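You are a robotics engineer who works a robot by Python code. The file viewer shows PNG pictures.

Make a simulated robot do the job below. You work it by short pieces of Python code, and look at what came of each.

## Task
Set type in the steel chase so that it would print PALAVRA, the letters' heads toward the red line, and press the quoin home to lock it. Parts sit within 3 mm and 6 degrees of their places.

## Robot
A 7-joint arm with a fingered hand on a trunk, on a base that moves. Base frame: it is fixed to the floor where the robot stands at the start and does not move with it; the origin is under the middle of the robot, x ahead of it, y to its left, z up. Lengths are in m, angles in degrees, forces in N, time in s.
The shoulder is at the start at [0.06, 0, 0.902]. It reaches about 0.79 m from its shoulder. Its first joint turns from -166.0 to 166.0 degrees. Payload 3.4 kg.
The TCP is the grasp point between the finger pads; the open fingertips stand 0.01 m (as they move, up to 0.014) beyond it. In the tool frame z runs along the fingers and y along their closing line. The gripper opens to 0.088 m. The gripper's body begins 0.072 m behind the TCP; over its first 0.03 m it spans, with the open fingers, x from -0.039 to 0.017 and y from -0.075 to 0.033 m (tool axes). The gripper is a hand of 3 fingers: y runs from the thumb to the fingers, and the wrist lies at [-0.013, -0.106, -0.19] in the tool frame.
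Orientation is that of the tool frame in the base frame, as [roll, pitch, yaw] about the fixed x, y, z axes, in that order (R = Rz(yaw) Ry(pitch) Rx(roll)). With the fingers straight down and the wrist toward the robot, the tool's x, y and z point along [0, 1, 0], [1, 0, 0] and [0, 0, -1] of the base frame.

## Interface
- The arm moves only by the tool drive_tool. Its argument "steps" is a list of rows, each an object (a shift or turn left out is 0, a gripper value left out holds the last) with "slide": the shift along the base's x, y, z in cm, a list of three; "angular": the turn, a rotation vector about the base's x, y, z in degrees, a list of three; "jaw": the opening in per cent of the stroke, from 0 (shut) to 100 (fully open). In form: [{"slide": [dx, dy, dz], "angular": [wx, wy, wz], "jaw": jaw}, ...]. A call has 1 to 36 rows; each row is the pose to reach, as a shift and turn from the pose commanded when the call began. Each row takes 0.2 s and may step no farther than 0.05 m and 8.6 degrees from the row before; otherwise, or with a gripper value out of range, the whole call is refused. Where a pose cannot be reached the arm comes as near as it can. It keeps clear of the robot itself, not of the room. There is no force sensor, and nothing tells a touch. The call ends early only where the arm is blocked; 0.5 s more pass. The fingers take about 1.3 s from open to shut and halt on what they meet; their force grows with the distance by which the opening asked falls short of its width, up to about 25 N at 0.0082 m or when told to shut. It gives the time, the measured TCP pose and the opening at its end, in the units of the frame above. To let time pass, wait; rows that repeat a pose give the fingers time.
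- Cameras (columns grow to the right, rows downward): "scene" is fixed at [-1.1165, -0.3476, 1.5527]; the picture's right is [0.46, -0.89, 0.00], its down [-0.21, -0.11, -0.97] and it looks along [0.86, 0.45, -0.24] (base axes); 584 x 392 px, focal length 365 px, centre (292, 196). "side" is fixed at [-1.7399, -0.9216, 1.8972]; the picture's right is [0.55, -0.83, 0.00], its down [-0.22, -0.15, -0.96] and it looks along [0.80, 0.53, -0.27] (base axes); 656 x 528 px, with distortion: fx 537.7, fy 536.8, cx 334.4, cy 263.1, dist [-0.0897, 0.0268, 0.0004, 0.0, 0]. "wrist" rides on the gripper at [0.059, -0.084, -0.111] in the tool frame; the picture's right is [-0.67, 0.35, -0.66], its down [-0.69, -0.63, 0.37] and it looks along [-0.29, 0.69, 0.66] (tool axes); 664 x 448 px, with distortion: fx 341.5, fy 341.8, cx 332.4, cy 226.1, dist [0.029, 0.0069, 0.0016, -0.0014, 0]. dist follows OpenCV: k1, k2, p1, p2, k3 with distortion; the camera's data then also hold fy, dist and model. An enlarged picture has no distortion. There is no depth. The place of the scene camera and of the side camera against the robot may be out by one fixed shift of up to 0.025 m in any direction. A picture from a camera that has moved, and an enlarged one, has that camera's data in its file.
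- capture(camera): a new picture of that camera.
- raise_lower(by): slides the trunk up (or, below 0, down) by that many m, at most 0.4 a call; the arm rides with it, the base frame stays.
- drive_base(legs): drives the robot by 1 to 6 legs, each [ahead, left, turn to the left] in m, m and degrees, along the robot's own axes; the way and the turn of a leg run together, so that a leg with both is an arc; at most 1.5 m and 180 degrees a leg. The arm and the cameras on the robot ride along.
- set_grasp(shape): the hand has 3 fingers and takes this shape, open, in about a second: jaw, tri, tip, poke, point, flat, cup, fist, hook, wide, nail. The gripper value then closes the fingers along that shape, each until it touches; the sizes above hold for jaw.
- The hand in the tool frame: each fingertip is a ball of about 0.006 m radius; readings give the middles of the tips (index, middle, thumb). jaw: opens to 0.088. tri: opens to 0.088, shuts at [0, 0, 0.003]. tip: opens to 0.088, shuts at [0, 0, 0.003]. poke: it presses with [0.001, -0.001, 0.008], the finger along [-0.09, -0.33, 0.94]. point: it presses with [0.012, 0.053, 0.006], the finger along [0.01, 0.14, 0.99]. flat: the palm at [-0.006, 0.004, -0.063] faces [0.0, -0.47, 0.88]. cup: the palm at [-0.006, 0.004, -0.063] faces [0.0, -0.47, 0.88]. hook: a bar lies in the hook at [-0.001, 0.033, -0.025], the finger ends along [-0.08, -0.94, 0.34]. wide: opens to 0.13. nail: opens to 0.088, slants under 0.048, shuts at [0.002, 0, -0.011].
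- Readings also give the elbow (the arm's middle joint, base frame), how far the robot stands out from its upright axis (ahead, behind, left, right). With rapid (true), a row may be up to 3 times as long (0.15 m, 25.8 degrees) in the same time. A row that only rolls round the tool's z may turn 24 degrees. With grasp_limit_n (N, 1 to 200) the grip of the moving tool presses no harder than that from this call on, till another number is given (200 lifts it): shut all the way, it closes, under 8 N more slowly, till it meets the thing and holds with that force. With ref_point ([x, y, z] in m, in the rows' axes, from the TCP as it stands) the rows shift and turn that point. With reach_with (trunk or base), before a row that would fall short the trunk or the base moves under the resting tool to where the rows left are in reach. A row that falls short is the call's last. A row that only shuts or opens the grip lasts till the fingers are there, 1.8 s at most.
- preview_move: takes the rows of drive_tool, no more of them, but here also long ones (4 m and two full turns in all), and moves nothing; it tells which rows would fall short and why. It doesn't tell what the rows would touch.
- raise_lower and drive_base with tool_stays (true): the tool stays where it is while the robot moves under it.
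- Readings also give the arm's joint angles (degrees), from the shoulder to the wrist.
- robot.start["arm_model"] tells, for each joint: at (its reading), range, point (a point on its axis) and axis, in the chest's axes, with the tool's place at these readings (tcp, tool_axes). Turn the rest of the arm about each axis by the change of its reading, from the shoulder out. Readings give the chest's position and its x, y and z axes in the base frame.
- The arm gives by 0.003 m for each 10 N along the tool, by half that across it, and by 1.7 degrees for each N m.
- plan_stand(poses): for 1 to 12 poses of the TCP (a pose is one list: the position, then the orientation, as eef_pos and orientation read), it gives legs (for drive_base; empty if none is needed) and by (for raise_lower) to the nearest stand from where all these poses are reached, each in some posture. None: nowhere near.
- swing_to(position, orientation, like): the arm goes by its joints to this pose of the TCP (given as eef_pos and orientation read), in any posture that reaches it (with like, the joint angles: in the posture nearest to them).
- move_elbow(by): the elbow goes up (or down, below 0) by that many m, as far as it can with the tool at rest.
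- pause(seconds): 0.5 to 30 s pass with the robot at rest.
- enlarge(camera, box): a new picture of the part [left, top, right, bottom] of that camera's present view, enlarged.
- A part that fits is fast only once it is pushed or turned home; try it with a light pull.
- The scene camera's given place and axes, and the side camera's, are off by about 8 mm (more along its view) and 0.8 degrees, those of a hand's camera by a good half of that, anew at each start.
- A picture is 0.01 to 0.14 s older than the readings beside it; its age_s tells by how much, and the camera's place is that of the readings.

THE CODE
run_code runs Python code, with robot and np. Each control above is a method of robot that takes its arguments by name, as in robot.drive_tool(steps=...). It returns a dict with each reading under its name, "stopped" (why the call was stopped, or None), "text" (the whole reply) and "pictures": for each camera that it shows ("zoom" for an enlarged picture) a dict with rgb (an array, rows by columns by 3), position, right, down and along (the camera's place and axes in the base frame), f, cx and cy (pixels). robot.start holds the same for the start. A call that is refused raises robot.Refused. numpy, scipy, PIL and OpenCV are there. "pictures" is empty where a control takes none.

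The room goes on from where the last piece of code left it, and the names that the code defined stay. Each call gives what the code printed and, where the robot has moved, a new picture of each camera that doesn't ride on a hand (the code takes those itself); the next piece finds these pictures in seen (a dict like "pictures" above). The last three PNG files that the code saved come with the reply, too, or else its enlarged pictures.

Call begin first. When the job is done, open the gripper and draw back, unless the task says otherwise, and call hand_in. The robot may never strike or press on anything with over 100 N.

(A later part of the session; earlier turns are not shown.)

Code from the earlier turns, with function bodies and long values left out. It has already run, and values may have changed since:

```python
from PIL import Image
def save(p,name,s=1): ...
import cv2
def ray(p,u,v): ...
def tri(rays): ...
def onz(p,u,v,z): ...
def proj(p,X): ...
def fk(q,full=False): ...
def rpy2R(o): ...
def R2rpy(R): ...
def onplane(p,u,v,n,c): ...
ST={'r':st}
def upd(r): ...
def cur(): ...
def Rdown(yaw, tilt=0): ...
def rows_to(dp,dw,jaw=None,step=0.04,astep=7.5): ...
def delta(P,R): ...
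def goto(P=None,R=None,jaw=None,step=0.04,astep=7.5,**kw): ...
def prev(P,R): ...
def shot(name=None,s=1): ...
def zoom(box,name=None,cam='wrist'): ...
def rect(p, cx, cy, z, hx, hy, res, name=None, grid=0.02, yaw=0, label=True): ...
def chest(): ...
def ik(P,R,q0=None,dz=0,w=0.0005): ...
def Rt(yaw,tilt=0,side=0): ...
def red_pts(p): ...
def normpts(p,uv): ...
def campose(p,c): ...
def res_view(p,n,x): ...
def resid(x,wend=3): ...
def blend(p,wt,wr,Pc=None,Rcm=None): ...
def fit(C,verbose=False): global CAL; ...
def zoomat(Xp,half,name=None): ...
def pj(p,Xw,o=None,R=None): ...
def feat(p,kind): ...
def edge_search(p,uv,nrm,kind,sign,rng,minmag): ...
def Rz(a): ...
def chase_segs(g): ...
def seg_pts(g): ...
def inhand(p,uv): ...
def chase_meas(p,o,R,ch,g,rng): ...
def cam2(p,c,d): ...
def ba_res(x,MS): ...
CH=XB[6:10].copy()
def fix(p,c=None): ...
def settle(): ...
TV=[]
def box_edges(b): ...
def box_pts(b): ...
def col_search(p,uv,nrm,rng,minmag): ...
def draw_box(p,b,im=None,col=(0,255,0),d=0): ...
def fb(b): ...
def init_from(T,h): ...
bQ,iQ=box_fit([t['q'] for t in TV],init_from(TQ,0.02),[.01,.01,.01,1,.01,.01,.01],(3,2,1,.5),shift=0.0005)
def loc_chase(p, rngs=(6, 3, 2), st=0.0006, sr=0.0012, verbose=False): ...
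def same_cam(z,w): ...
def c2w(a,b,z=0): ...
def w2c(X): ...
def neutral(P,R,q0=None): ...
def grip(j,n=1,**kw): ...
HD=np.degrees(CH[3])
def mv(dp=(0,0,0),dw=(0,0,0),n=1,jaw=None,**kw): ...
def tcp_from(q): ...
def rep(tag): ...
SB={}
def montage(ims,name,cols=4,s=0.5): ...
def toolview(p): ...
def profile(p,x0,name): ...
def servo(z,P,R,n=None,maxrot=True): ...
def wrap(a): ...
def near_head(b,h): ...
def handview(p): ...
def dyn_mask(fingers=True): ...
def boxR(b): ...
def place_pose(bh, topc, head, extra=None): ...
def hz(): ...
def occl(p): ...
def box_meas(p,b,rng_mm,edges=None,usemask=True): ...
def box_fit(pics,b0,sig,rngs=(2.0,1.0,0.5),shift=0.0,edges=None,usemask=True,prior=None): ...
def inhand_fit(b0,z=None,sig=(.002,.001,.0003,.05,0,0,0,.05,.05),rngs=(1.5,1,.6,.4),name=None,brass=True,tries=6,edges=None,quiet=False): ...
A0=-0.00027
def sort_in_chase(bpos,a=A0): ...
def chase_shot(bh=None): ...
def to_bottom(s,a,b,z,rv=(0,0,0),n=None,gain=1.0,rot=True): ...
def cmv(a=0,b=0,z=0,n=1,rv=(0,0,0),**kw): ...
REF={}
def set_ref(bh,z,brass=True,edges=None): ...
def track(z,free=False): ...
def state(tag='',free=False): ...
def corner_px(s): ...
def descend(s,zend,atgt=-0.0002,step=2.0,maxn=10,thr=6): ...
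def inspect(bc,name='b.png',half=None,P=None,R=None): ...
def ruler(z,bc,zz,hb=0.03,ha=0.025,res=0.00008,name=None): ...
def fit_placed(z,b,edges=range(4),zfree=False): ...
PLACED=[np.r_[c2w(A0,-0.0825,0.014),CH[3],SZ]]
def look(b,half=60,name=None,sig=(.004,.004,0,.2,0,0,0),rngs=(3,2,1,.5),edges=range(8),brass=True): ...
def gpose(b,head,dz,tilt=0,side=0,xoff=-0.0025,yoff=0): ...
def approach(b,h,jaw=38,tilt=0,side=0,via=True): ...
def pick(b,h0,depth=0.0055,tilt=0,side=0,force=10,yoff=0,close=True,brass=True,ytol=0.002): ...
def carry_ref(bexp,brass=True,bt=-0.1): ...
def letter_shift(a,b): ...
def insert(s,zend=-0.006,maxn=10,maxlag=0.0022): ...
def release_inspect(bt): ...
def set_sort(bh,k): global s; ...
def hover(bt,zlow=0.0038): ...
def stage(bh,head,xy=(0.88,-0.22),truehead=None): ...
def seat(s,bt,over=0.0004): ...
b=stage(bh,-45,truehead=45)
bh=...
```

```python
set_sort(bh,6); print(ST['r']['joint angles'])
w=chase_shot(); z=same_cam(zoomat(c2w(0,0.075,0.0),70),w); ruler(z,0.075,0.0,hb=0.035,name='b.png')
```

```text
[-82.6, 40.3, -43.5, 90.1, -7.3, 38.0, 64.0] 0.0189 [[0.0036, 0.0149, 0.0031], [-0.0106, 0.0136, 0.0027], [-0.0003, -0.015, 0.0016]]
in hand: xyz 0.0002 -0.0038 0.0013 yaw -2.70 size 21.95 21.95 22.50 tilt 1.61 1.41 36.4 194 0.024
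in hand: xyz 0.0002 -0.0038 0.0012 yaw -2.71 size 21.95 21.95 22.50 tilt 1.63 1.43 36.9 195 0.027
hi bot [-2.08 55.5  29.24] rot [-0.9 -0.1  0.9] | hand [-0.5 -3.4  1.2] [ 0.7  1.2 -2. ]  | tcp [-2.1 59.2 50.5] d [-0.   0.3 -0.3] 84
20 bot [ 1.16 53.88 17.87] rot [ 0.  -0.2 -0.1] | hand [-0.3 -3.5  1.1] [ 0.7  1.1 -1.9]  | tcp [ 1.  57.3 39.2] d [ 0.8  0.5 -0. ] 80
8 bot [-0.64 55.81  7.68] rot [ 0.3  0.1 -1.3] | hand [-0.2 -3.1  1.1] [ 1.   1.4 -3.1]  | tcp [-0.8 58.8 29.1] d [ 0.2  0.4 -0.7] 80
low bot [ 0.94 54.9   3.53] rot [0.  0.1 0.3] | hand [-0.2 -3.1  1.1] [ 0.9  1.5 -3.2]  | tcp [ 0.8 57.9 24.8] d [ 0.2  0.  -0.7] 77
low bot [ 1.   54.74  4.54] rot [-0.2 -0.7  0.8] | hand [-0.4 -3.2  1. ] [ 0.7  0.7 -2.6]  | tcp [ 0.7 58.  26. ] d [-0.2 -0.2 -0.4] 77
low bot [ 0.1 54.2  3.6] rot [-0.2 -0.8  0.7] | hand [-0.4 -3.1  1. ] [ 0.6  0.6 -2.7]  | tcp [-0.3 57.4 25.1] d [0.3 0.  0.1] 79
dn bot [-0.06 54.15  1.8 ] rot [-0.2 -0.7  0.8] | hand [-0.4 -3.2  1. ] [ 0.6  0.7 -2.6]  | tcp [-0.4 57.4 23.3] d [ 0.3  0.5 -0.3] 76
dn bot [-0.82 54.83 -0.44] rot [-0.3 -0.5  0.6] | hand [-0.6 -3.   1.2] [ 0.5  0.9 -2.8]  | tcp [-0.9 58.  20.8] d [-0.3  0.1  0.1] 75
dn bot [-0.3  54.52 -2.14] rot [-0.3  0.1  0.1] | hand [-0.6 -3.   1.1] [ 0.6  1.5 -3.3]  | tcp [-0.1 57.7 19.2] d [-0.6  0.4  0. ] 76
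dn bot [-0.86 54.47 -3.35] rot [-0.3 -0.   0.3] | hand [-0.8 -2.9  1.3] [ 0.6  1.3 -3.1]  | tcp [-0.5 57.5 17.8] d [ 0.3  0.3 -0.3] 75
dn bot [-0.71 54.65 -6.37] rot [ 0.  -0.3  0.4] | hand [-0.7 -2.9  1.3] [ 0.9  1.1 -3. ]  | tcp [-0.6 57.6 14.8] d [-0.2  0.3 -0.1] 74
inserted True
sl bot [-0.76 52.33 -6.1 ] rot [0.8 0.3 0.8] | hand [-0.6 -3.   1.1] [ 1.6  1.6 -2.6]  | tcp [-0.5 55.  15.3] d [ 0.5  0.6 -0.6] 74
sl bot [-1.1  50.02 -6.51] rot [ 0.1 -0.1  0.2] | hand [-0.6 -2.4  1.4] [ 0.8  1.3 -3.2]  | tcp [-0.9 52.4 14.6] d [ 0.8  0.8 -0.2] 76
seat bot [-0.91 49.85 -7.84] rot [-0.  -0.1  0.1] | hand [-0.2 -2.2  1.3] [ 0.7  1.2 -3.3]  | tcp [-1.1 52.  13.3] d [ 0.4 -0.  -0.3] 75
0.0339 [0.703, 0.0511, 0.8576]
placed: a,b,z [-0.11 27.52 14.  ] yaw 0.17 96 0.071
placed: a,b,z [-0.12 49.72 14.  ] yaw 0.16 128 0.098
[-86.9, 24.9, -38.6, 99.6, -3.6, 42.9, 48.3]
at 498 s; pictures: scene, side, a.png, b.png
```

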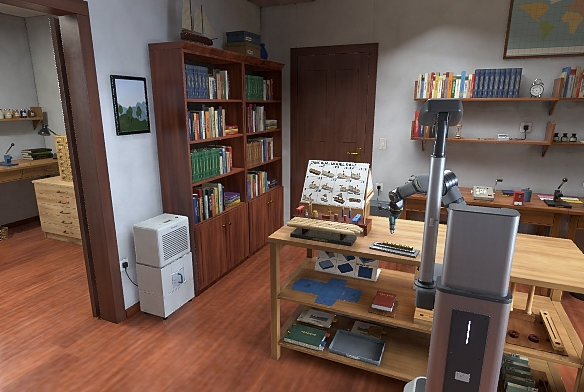

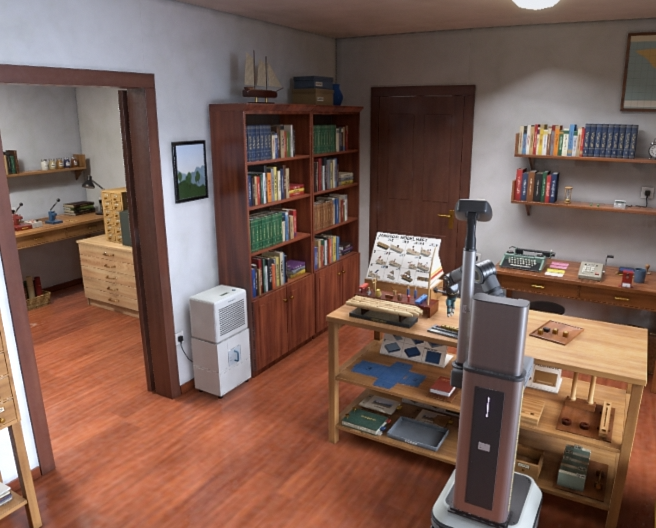

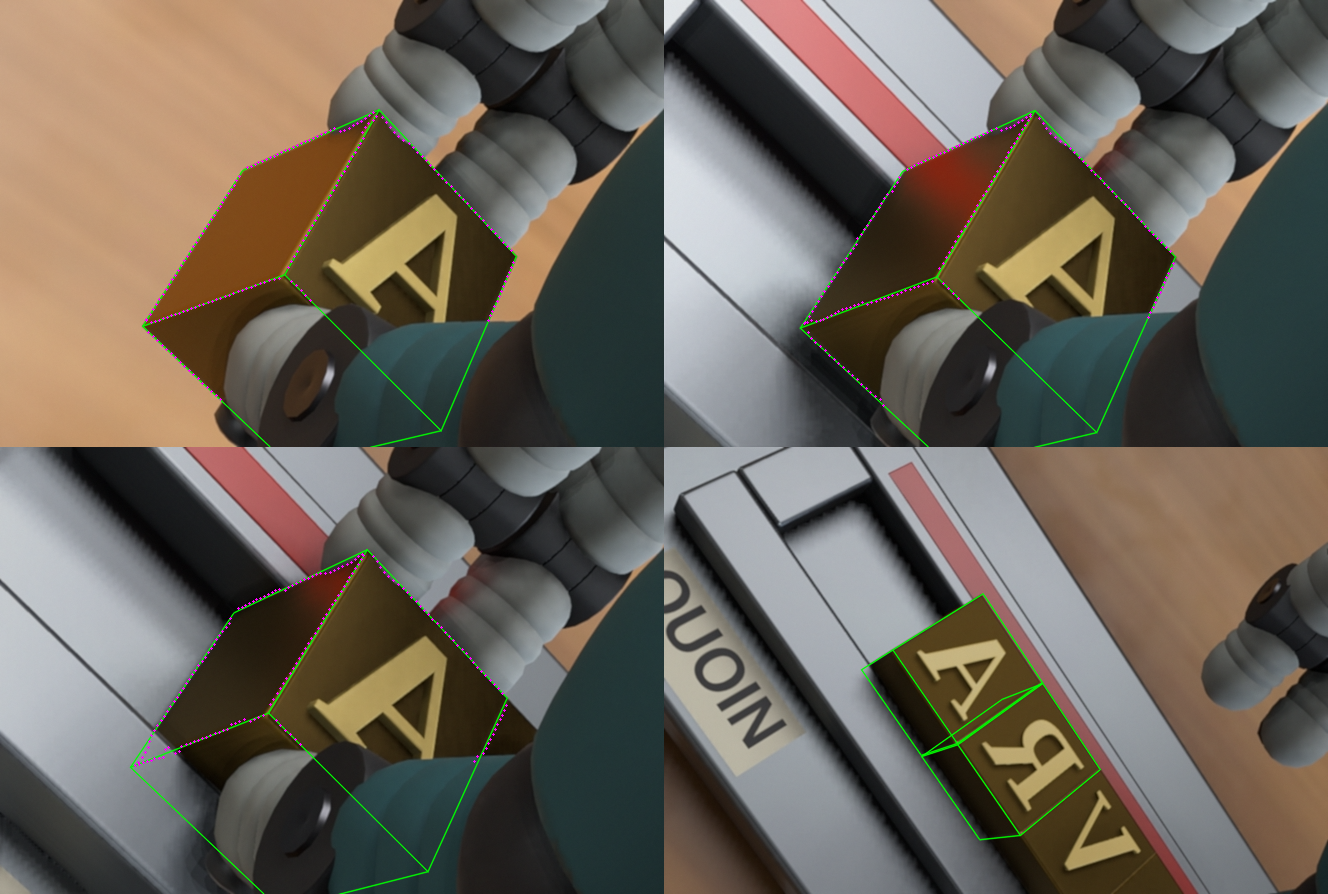

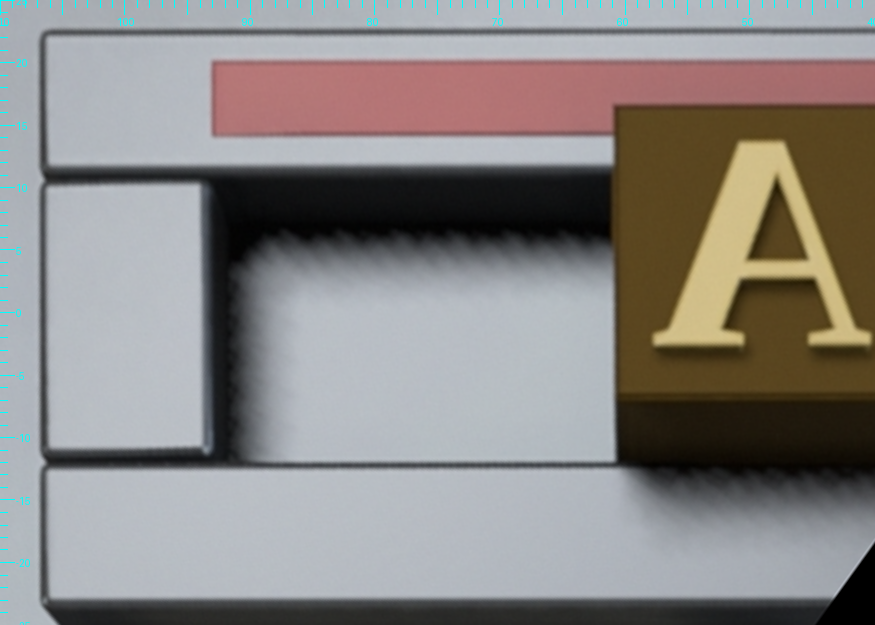

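```python
bq=bQ.copy(); bq[6]=0.0158; bq[4:6]=[0.022,0.030]
ok=approach(bq,-14.3,jaw=38)
bq1,z=look(bq,brass=False,sig=(.004,.004,0,.2,.002,.002,.001),name='a.png'); zq0=z
bb,i=box_fit([dict(TV[0]['q'],brass=False),dict(TV[2]['q'],brass=False),z],bq1,[.004,.004,.004,.2,.002,.002,.001],(1,.6,.4),shift=0.0005); print(fb(bb),i['n'],i['mad'])
im=np.clip((z['rgb']/255.)**0.55*255,0,255).astype(np.uint8); Image.fromarray(im).resize((1328,894),Image.LANCZOS).save('b.png')
```

```text
off by [-0.0016 -0.0003  0.0029] [-0.099  -0.3876 -0.0527] time: 502.5
eef_pos: [0.9881, -0.4032, 0.9059]
orientation: [-179.6, 0.0, 75.7]
grip_width: 0.0331
shape: jaw
fingertips: [[0.005, 0.0229, 0.002], [-0.009, 0.0233, 0.0031], [0.0005, -0.0245, 0.0024]]
joint angles: [-8.3, 37.4, -22.3, 85.0, 14.4, 24.0, 1.4]
elbow: [0.6026, -0.3325, 1.2168]
joints all
[-7.9, 38.3, -21.5, 86.9, 14.8, 20.4, 0.9] 0.0331
xyz 0.9859 -0.4065 0.8458 yaw -15.35 size 22.03 29.88 15.80 189 0.071 in tool mm [-2.2 -0.4 43.4]
xyz 0.9858 -0.4062 0.8458 yaw -14.52 size 22.02 29.93 15.50 636 0.035
at 504 s; pictures: scene, side, a.png, b.png
```

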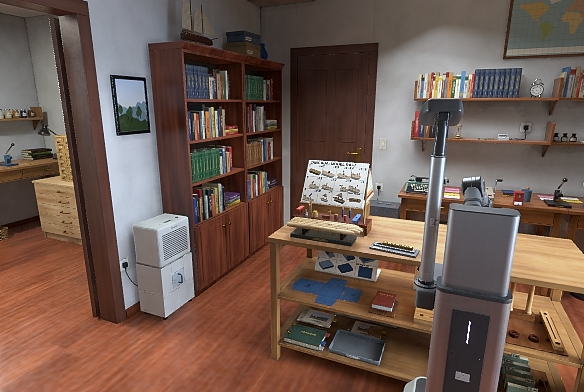

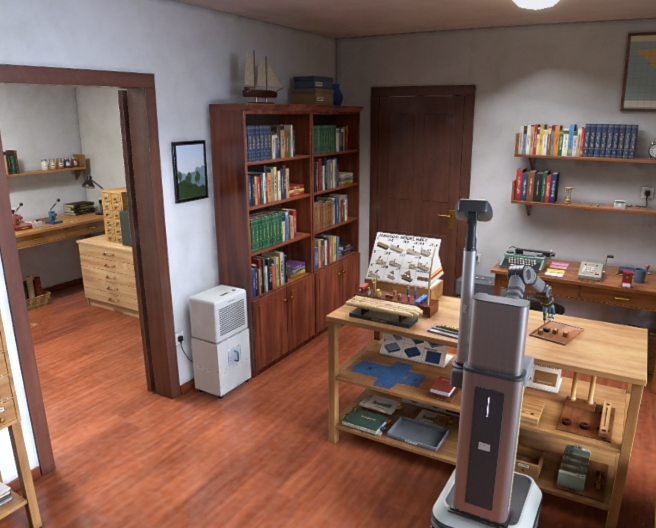

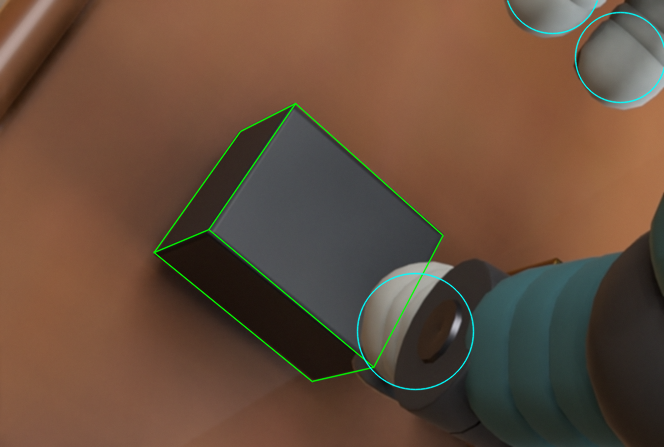

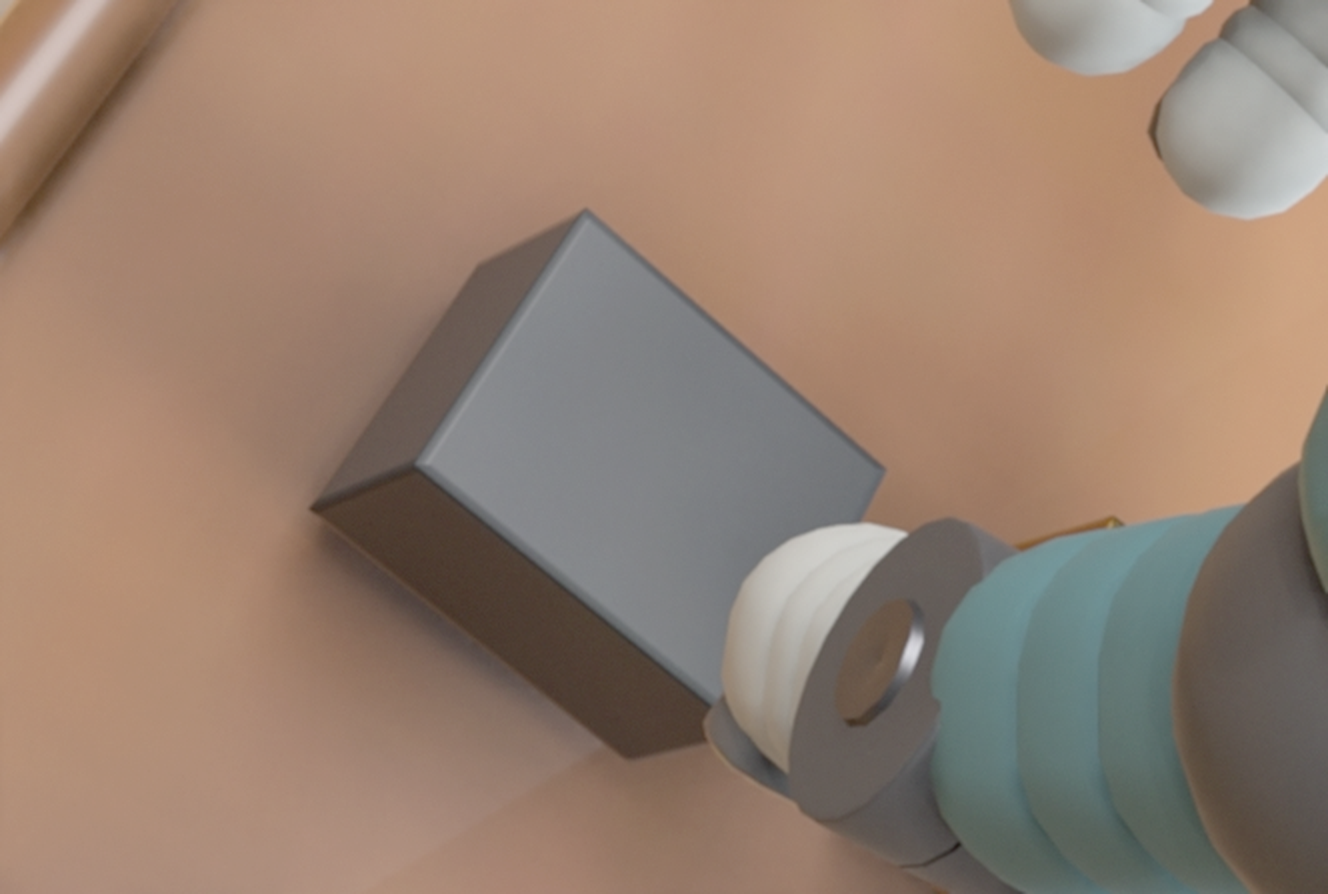

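```python
bq=bb.copy(); bq[4:7]=[0.022,0.02993,0.0156]; bq[2]=0.8455
bh=pick(bq,-14.5,depth=0.0045,brass=False)
if bh is not None:
    bh,z=carry_ref(bh,brass=False,bt=0.077); Image.fromarray(z['ov']).resize((996,670)).save('b.png')
```

```text
xyz 0.9860 -0.4066 0.8455 yaw -15.35 size 22.00 29.93 15.60 188 0.058 in tool mm [-2.4 -0.2 43.8]
xyz 0.9859 -0.4062 0.8455 yaw -15.30 size 22.00 29.93 15.60 157 0.054 in tool mm [-1.7 -0.8 16.6]
xyz 0.9859 -0.4073 0.8455 yaw -15.30 size 22.00 29.93 15.60 134 0.07 in tool mm [-2.1  0.3 -3.7]
xyz 0.9866 -0.4060 0.8455 yaw -15.41 size 22.00 29.93 15.60 166 0.05 in tool mm [-3.1  0.9 -0.4]
xyz 0.9858 -0.4057 0.8455 yaw -15.40 size 22.00 29.93 15.60 164 0.054 in tool mm [-2.1 -0.6 -0.9]
grasp error [ 0.4 -0.6  0.6]
0.0184 [[0.0056, 0.0144, 0.003], [-0.0091, 0.0146, 0.0025], [0.0002, -0.0167, 0.002]]
0.0185 [[0.0056, 0.0144, 0.003], [-0.0091, 0.0146, 0.0025], [0.0002, -0.0167, 0.002]]
expected xyz -0.0006 -0.0021 0.0009 yaw 0.11 size 22.00 29.93 15.60 tilt -0.42 -0.20
off by [-0.0023 -0.0021  0.0028] [-0.     -0.      0.0847] time: 517.9
eef_pos: [0.7909, 0.043, 0.9007]
orientation: [-180.0, 0.0, 85.9]
grip_width: 0.0185
shape: jaw
fingertips: [[0.0056, 0.0144, 0.003], [-0.0091, 0.0146, 0.0025], [0.0002, -0.0167, 0.002]]
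joint angles: [-82.4, 46.3, -44.8, 81.9, -1.6, 41.9, 62.2]
elbow: [0.4589, -0.1531, 1.1961]
joints al
[-82.4, 46.3, -44.8, 81.9, -1.6, 41.9, 62.2] 0.0185 [[0.0056, 0.0144, 0.003], [-0.0091, 0.0146, 0.0025], [0.0002, -0.0167, 0.002]]
in hand: xyz -0.0004 -0.0025 0.0020 yaw -0.66 size 22.00 29.93 15.60 tilt 0.92 2.08 35.7 193 0.089
in hand: xyz -0.0005 -0.0024 0.0022 yaw -0.65 size 22.00 29.93 15.60 tilt 1.00 2.16 35.6 193 0.088
at 518 s; pictures: scene, side, a.png, b.png
```

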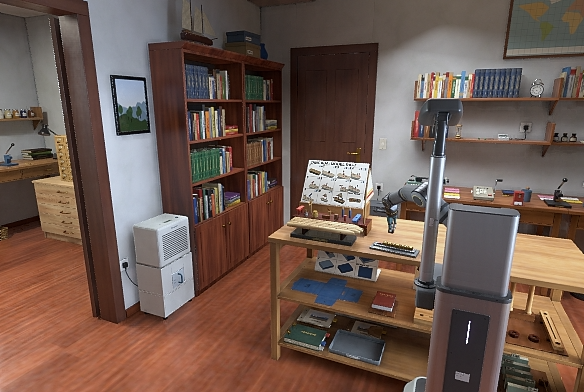

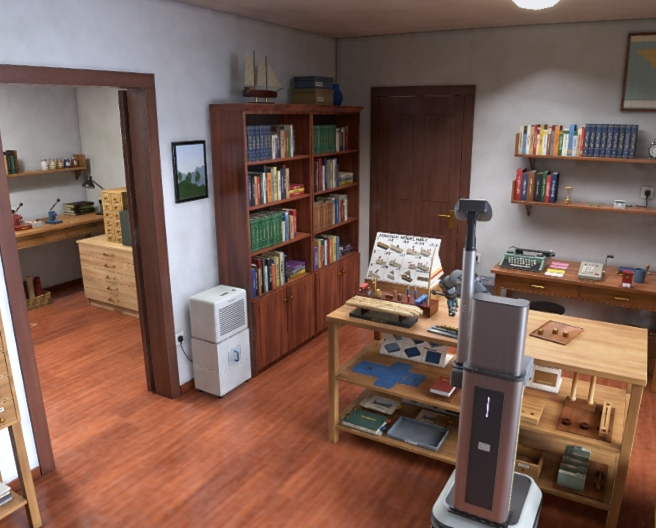

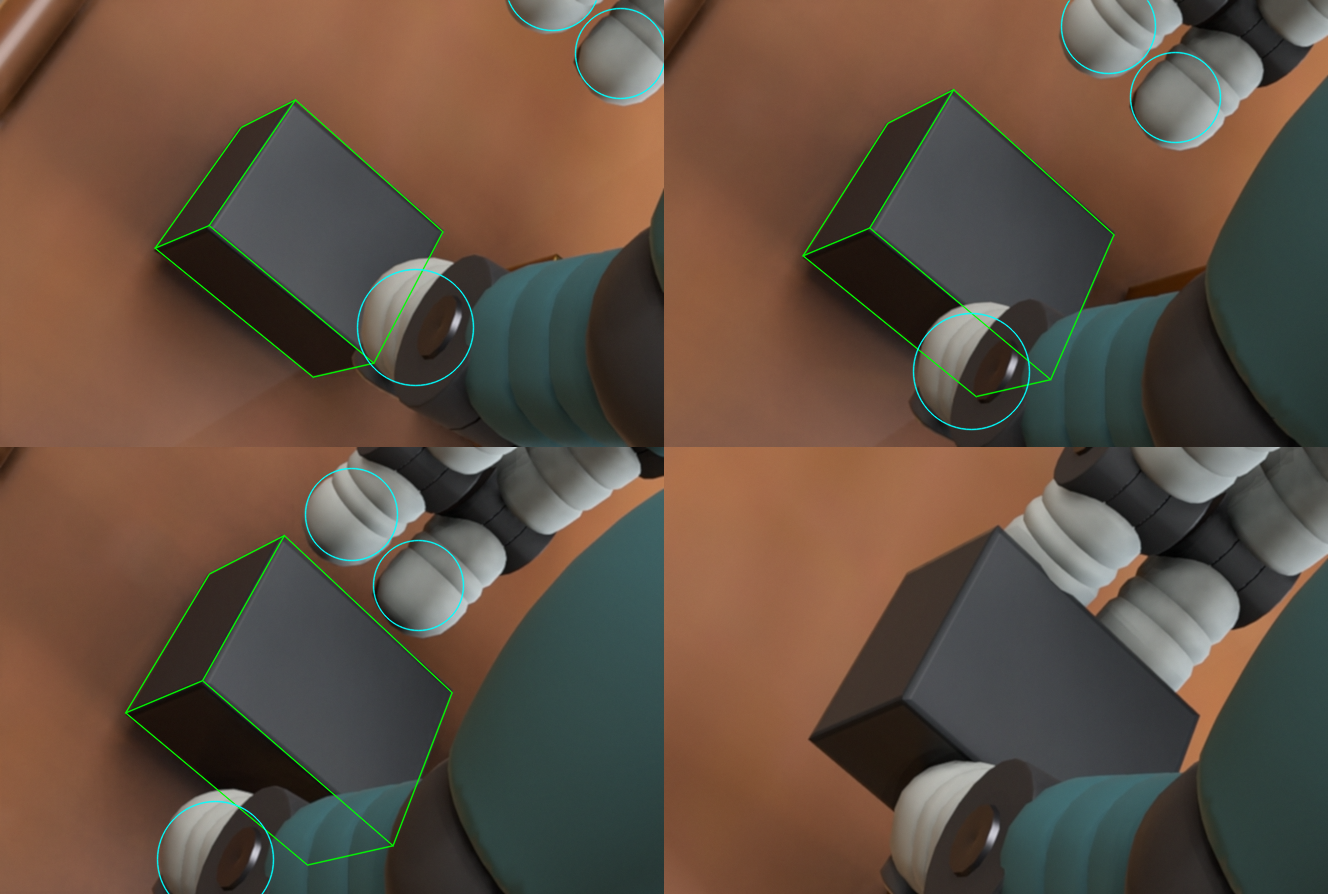

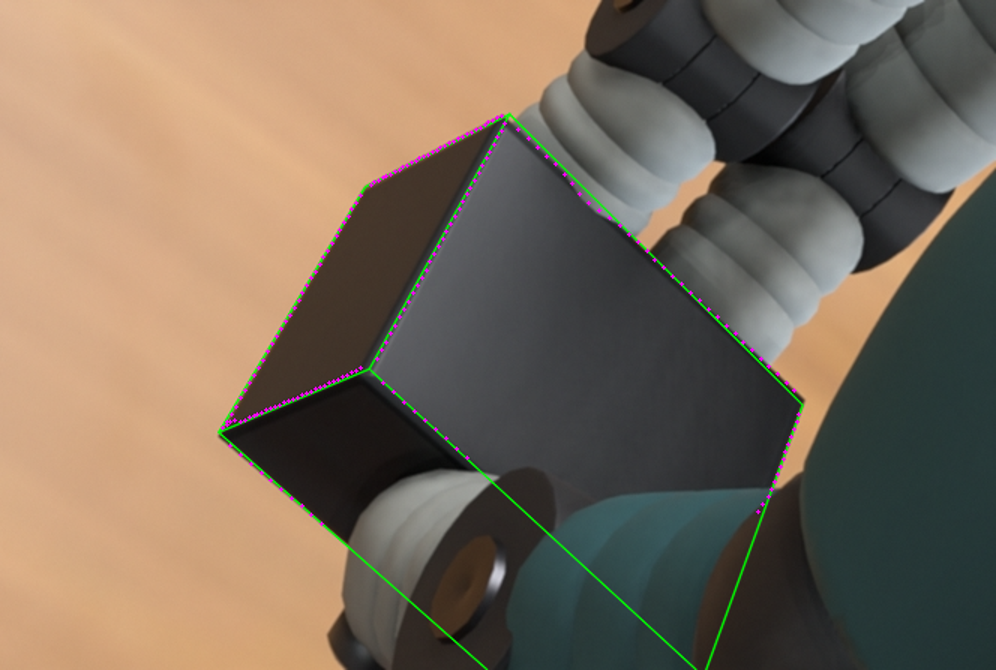

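```python
b0=bh.copy(); b0[2]=0.0015
bh,z=inhand_fit(b0,z,sig=(.002,.002,.0001,.02,0,0,0,.02,.02),brass=False,tries=3); set_ref(bh,z,False)
BQ=0.0770
P,R=place_pose(bh,c2w(A0,BQ+0.002,bh[6]+0.035),HD)
print(prev(P,R)); goto(P,R,step=0.02,astep=6); settle(); s=state('hi'); ov=[s['z']['ov']]
to_bottom(s,0,BQ+0.001,0.024); settle(); s=state('24')
to_bottom(s,0,BQ+0.001,0.020,gain=0.8); settle(); s=state('20'); ov.append(s['z']['ov'])
if abs(s['bot'][1]-BQ-0.001)<0.0013:
    to_bottom(s,0,BQ+0.0005,0.012,rot=False); settle(); s=state('12')
    to_bottom(s,0,BQ+0.0003,0.007,rot=False); settle(); s=state('7'); ov.append(s['z']['ov'])
montage(ov+[s['w']['rgb']],'a.png',2,1)
```

```text
in hand: xyz -0.0001 -0.0026 0.0016 yaw -0.68 size 22.00 29.93 15.60 tilt 0.88 1.92 35.5 193 0.097
every row is in reach
fingertips at the last pose, as now bent (base frame): [[0.718, 0.082, 0.892], [0.718, 0.068, 0.893], [0.688, 0.079, 0.893]]
off by [-0.0001  0.0049 -0.0018] [ 0.2153 -0.1367  0.0471] time: 519.9
eef_pos: [0.7062, 0.0765, 0.8943]
orientation: [178.2, 1.1, 86.6]
grip_width: 0.0185
shape: jaw
fingertips: [[0.0056, 0.0144, 0.003], [-0.0091, 0.0146, 0.0025], [0.0002, -0.0167, 0.002]]
joint angles: [-97.4, 46.9, -48.1, 85.8, -5.2, 45.5, 74.1]
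elbow: [0.4058, -0.1529, 1.1925]
joints al
hi bot [ 0.76 75.33 36.18] rot [-0.2  0.2  0.2] | hand [-0.3 -2.5  1.9] [ 0.9  2.  -0.7] None | tcp [ 0.9 77.8 49.8] d [ 0.7  0.3 -0.7] 50
24 bot [-2.12 79.36 23.75] rot [-0.1 -0.2 -0.1] | hand [-1.  -2.5  1.9] [ 0.9  1.6 -0.9] None | tcp [-1.4 81.8 37.4] d [ 0.9  0.5 -1.6] 45
20 bot [-0.77 78.35 21.37] rot [ 0.4  0.1 -0. ] | hand [-1.  -2.5  1.9] [ 0.9  1.5 -1. ] None | tcp [ 0.  80.7 35.1] d [ 1.7  0.6 -1.2] 46
12 bot [-0.68 76.7  11.72] rot [0.3 0.  0.1] | hand [-1.1 -2.4  2. ] [ 0.9  1.6 -0.8] None | tcp [ 0.1 79.  25.3] d [ 1.   0.4 -1.1] 44
7 bot [ 0.22 77.61  7.13] rot [0.3 0.2 0.1] | hand [-1.1 -2.4  2. ] [ 0.9  1.6 -0.8] None | tcp [ 1.1 80.  20.8] d [ 0.6  0.1 -0.9] 40
at 525 s; pictures: scene, side, a.png
```

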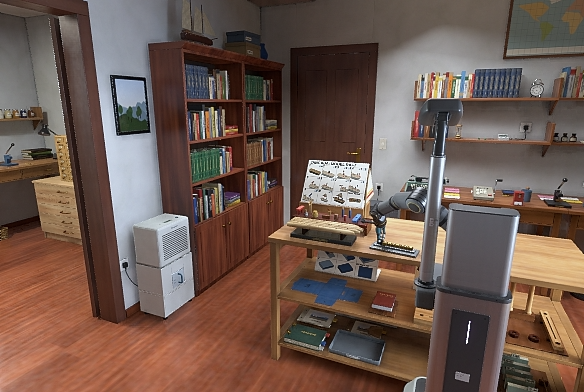

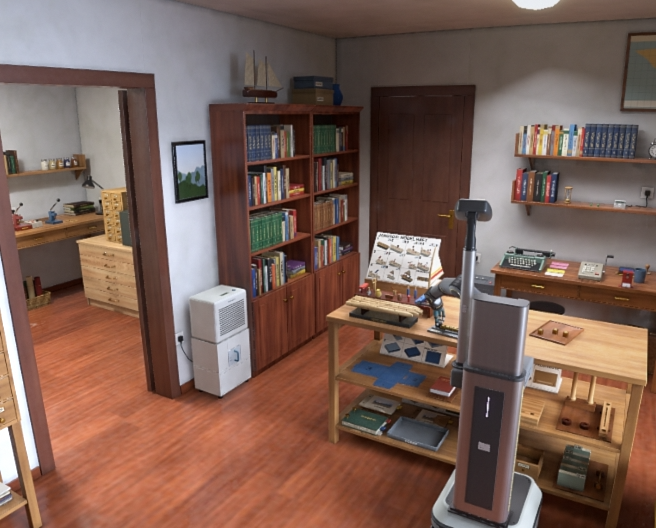

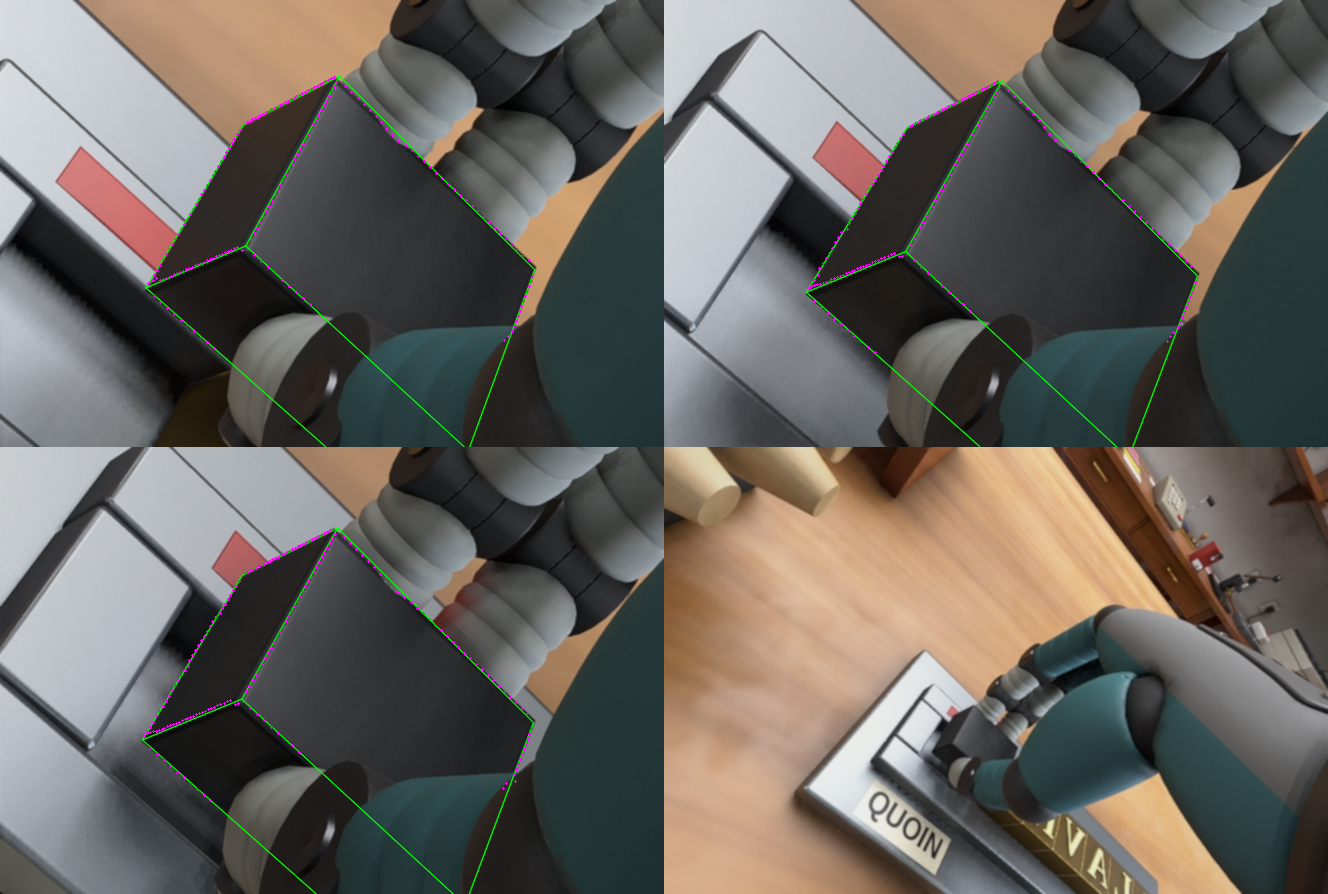

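```python
def draw_slot(s):
    z=same_cam(s['z'],s['w']); im=s['z']['ov'].copy()
    Q=np.array([c2w(A0+a,b,0) for a,b in [(.0114,.06),(.0114,.093),(-.0114,.093),(-.0114,.06)]]); uv=pj(z,Q)
    cv2.polylines(im,[(uv*16).astype(np.int32)],False,(255,255,0),1,cv2.LINE_AA,4); return im
ov=[draw_slot(s)]; c0=corner_px(s); off0=s['bot']-w2c(s['p'])
for k in range(6):
    free=w2c(s['p'])+off0
    if free[2]<-0.0022: break
    cmv(a=np.clip(-free[0]*500,-.5,.5),b=np.clip((BQ+0.0002-free[1])*500,-.5,.5),z=-2); settle()
    if s['bot'][2]<0.003: REF['edges']=[0,1,2,3,4,7]
    s=state('dn'); ov.append(draw_slot(s)); d=np.linalg.norm(corner_px(s)-c0,axis=1).max(); print('   shift px',d.round(1),ST['r']['eef_pos'])
    if d>13: break
montage(ov[:1]+ov[-5:],'a.png',2,1)
```

```text
dn bot [-0.28 77.65  5.55] rot [ 0.4 -0.2  0.4] | hand [-1.3 -2.5  1.9] [ 0.9  1.3 -0.6] None | tcp [ 0.7 80.1 19.2] d [ 1.3  0.3 -0.6] 39
   shift px 3.4 [0.7052, 0.0792, 0.8641]
dn bot [-1.04 76.73  4.05] rot [ 0.3 -0.3  0.2] | hand [-1.2 -2.4  1.8] [ 1.   1.1 -0.7] None | tcp [-0.2 79.1 17.8] d [0.3 0.4 0.1] 39
   shift px 2.8 [0.7065, 0.0783, 0.8617]
dn bot [-1.14 76.76  2.42] rot [ 0.5 -0.4  0.4] | hand [-1.2 -2.5  1.9] [ 1.1  1.1 -0.5] None | tcp [-0.3 79.1 16.2] d [ 0.3  0.4 -0.5] 39
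   shift px 3.3 [0.7053, 0.0782, 0.8603]
dn bot [ 0.23 76.98 -0.08] rot [ 0.5 -0.6  0.3] | hand [-1.3 -2.6  1.9] [ 1.1  0.8 -0.6] None | tcp [ 1.1 79.4 13.7] d [ 1.3  1.1 -0.3] 39
   shift px 4.3 [0.7058, 0.0777, 0.8574]
dn bot [ 0.78 77.23 -3.03] rot [ 0.2 -0.6 -0.1] | hand [-1.2 -2.5  1.8] [ 0.8  0.9 -0.9] None | tcp [ 1.6 79.7 10.8] d [ 0.5  0.8 -1.8] 37
   shift px 3.4 [0.7073, 0.0776, 0.8564]
at 531 s; pictures: scene, side, a.png
```

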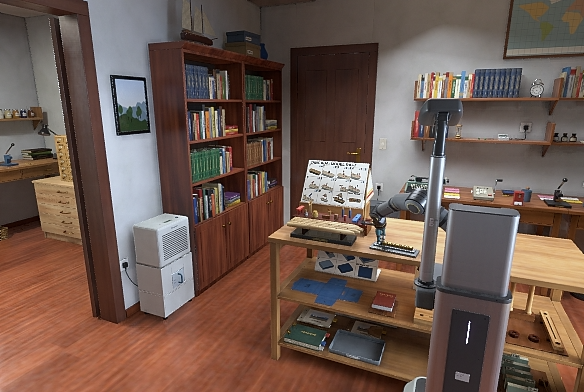

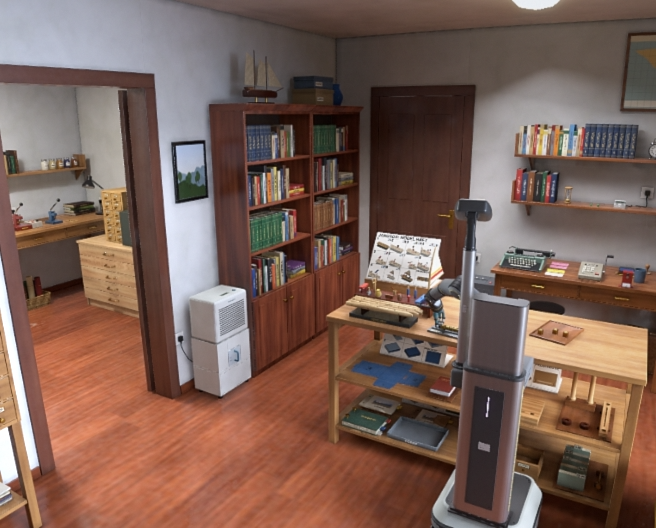

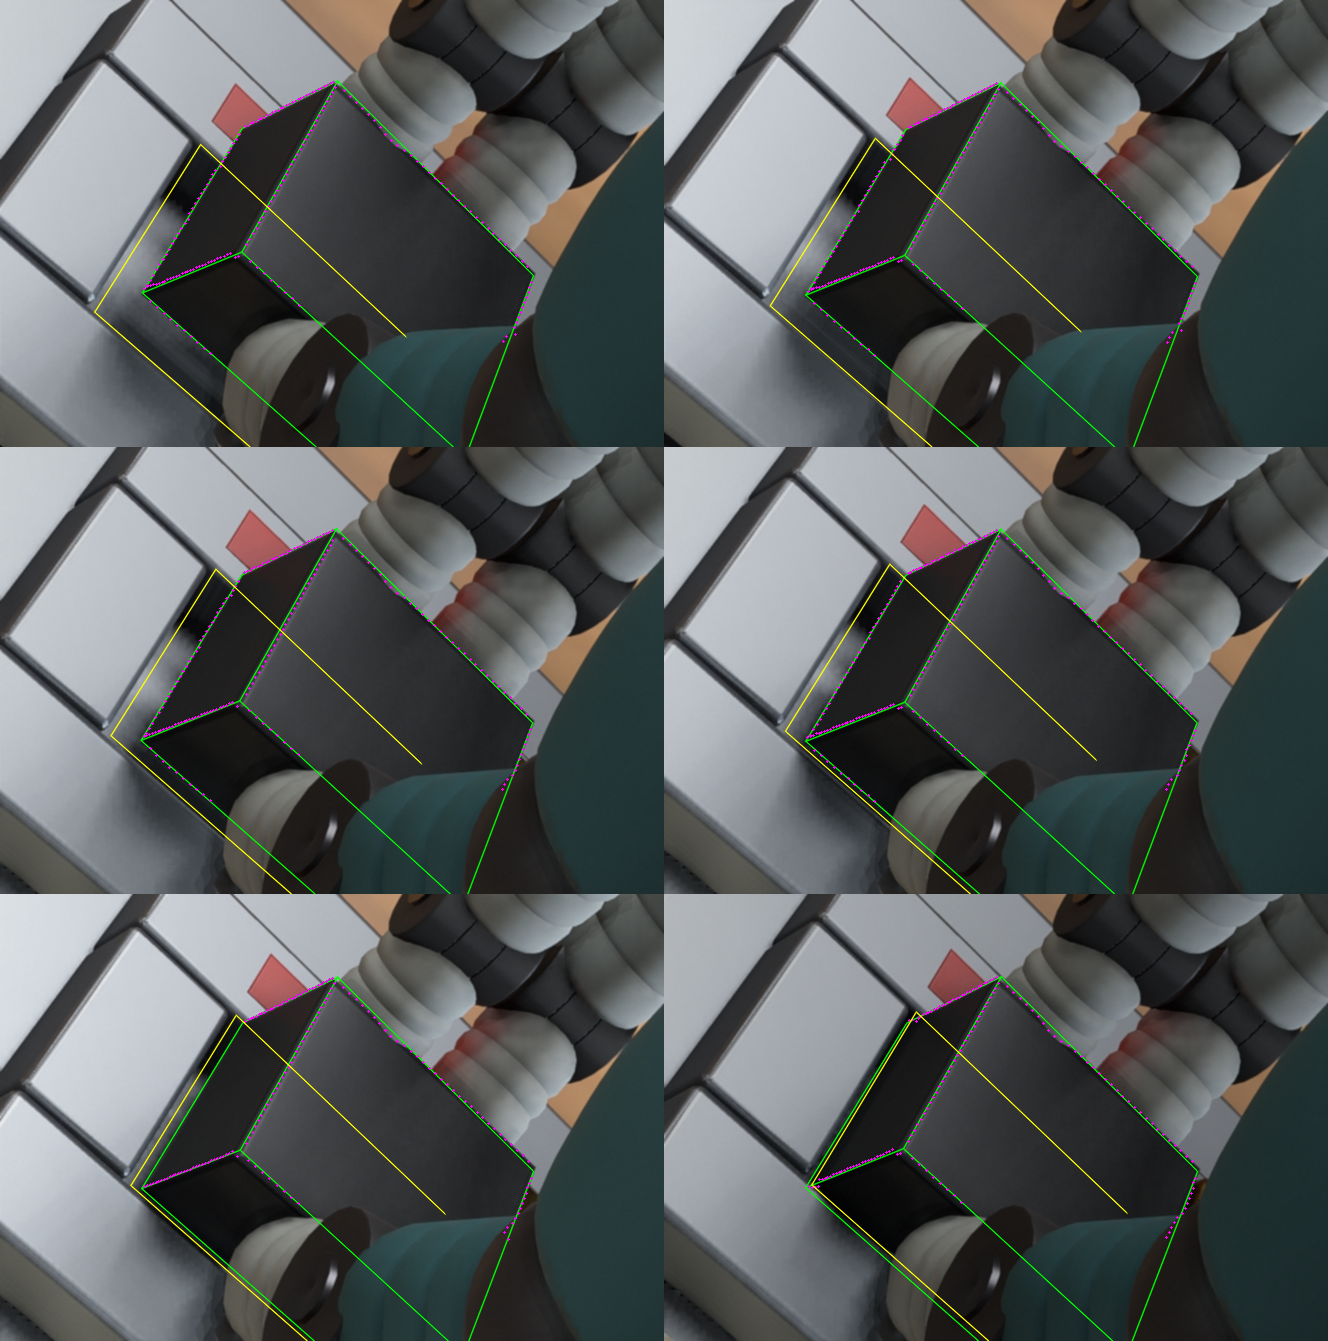

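```python
cmv(z=-1.2); settle(); s=state('dn'); o1=draw_slot(s)
r=grip(42); print(r['grip_width'],r['eef_pos']); settle(); o2=hz()['rgb']
cmv(z=40,n=4)
PQ=np.r_[c2w(A0,BQ,0.011),CH[3],.022,.02993,.0156]; PLACED.append(PQ)
w,z=inspect(0.068); zI1=z
bq_=fit_placed(z,PQ,zfree=True)
ruler(z,0.068,0.0,hb=0.04,name='b.png')
montage([o1,o2,draw_box(z,bq_),w['rgb']],'a.png',2,1)
zoom([368,238,400,258],'c.png',cam='scene')
```

```text
dn bot [-0.53 77.74 -2.7 ] rot [ 0.5 -0.6 -0. ] | hand [-1.2 -2.5  1.8] [ 1.1  0.9 -0.9] None | tcp [ 0.2 80.1 11.1] d [ 0.7  0.8 -0.6] 37
0.035 [0.7052, 0.0789, 0.8552]
off by [-0.0022  0.0015  0.0017] [-0.0759  0.3927  0.0847] time: 536.4
eef_pos: [0.6936, 0.0392, 0.9268]
orientation: [-168.4, 0.0, 100.9]
grip_width: 0.0349
shape: jaw
fingertips: [[0.004, 0.0254, 0.0026], [-0.0086, 0.0238, 0.0037], [0.0001, -0.0243, 0.0028]]
joint angles: [-88.3, 29.6, -40.5, 94.7, 0.6, 44.2, 47.2]
elbow: [0.4388, -0.2048, 1.2472]
joints 
placed: a,b,z [-0.56 77.96 12.61] yaw 0.46 128 0.04
at 537 s; pictures: scene, side, b.png, a.png, c.png
```

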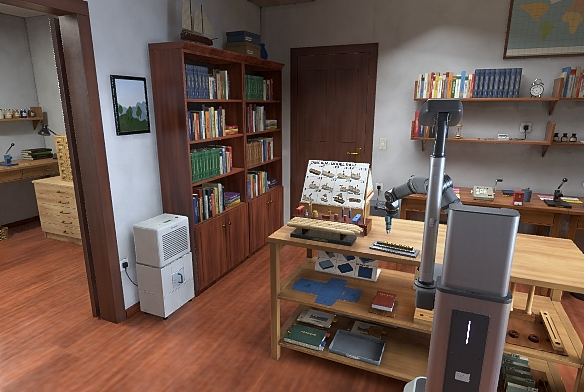

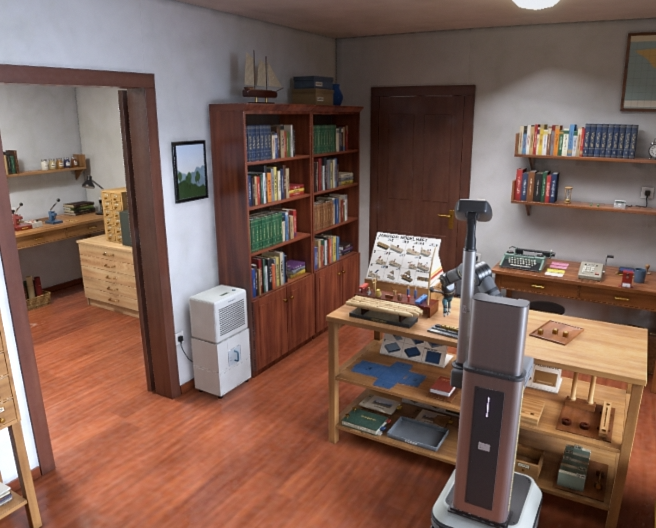

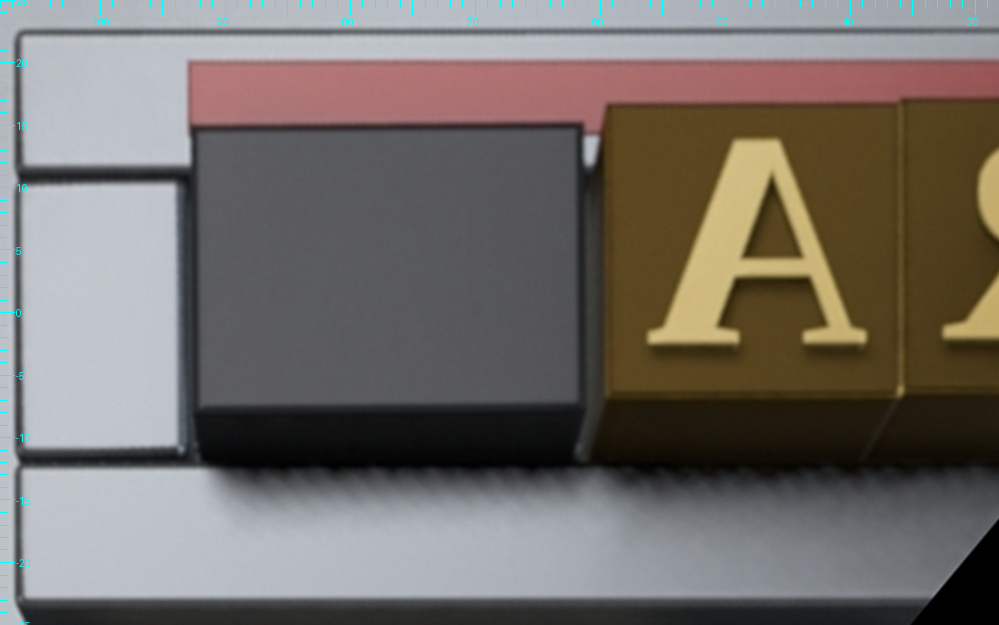

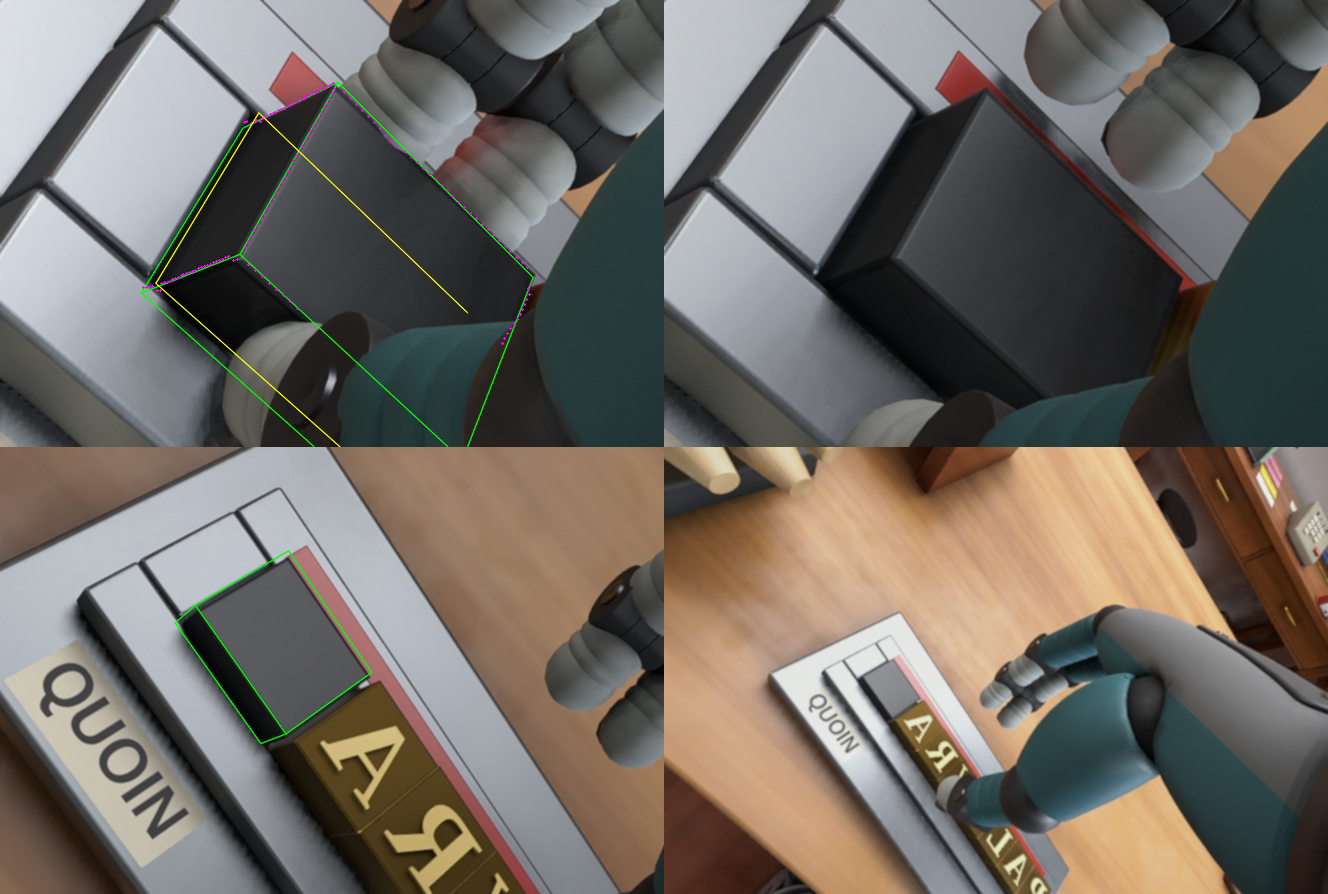

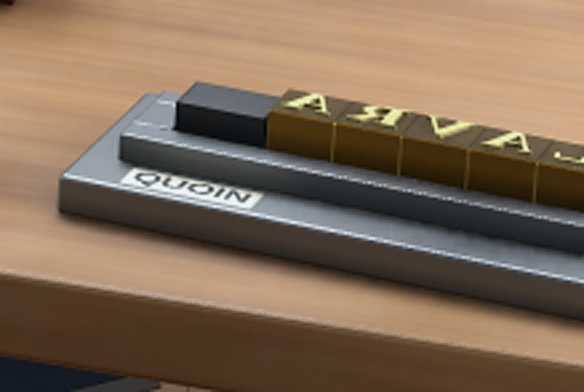

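```python
goto(c2w(0,0.06,0.09),Rt(HD),step=0.02)
r=upd(robot.set_grasp(shape='poke')); print(r['text'])
w=shot('a.png',1.5)
```

```text
time: 539.6
eef_pos: [0.7039, 0.0587, 0.9349]
orientation: [179.8, 0.2, 86.2]
grip_width: 0.0003
shape: poke
fingertips: [[0.0007, 0.006, 0.0039], [-0.0068, -0.0033, -0.0377], [0.0104, 0.0029, -0.0328]]
joint angles: [-99.3, 39.2, -50.4, 88.9, -6.5, 48.3, 71.5]
elbow: [0.4063, -0.1738, 1.2184]
trunk travel left (down, up): [-0.504, 0.086]
robot x, y, heading: [0.3606, -0.3613, 3.8]
stands out: [0.406, 0.273, 0.489, 0.272]
chest position: [0.3602, -0.3597, 1.0306]
chest axes: [[0.9977, 0.0671, 0.0006], [-0.0671, 0.9977, -0.0013], [-0.0007, 0.0013, 1.0]]
at 540 s; pictures: scene, side, a.png
```

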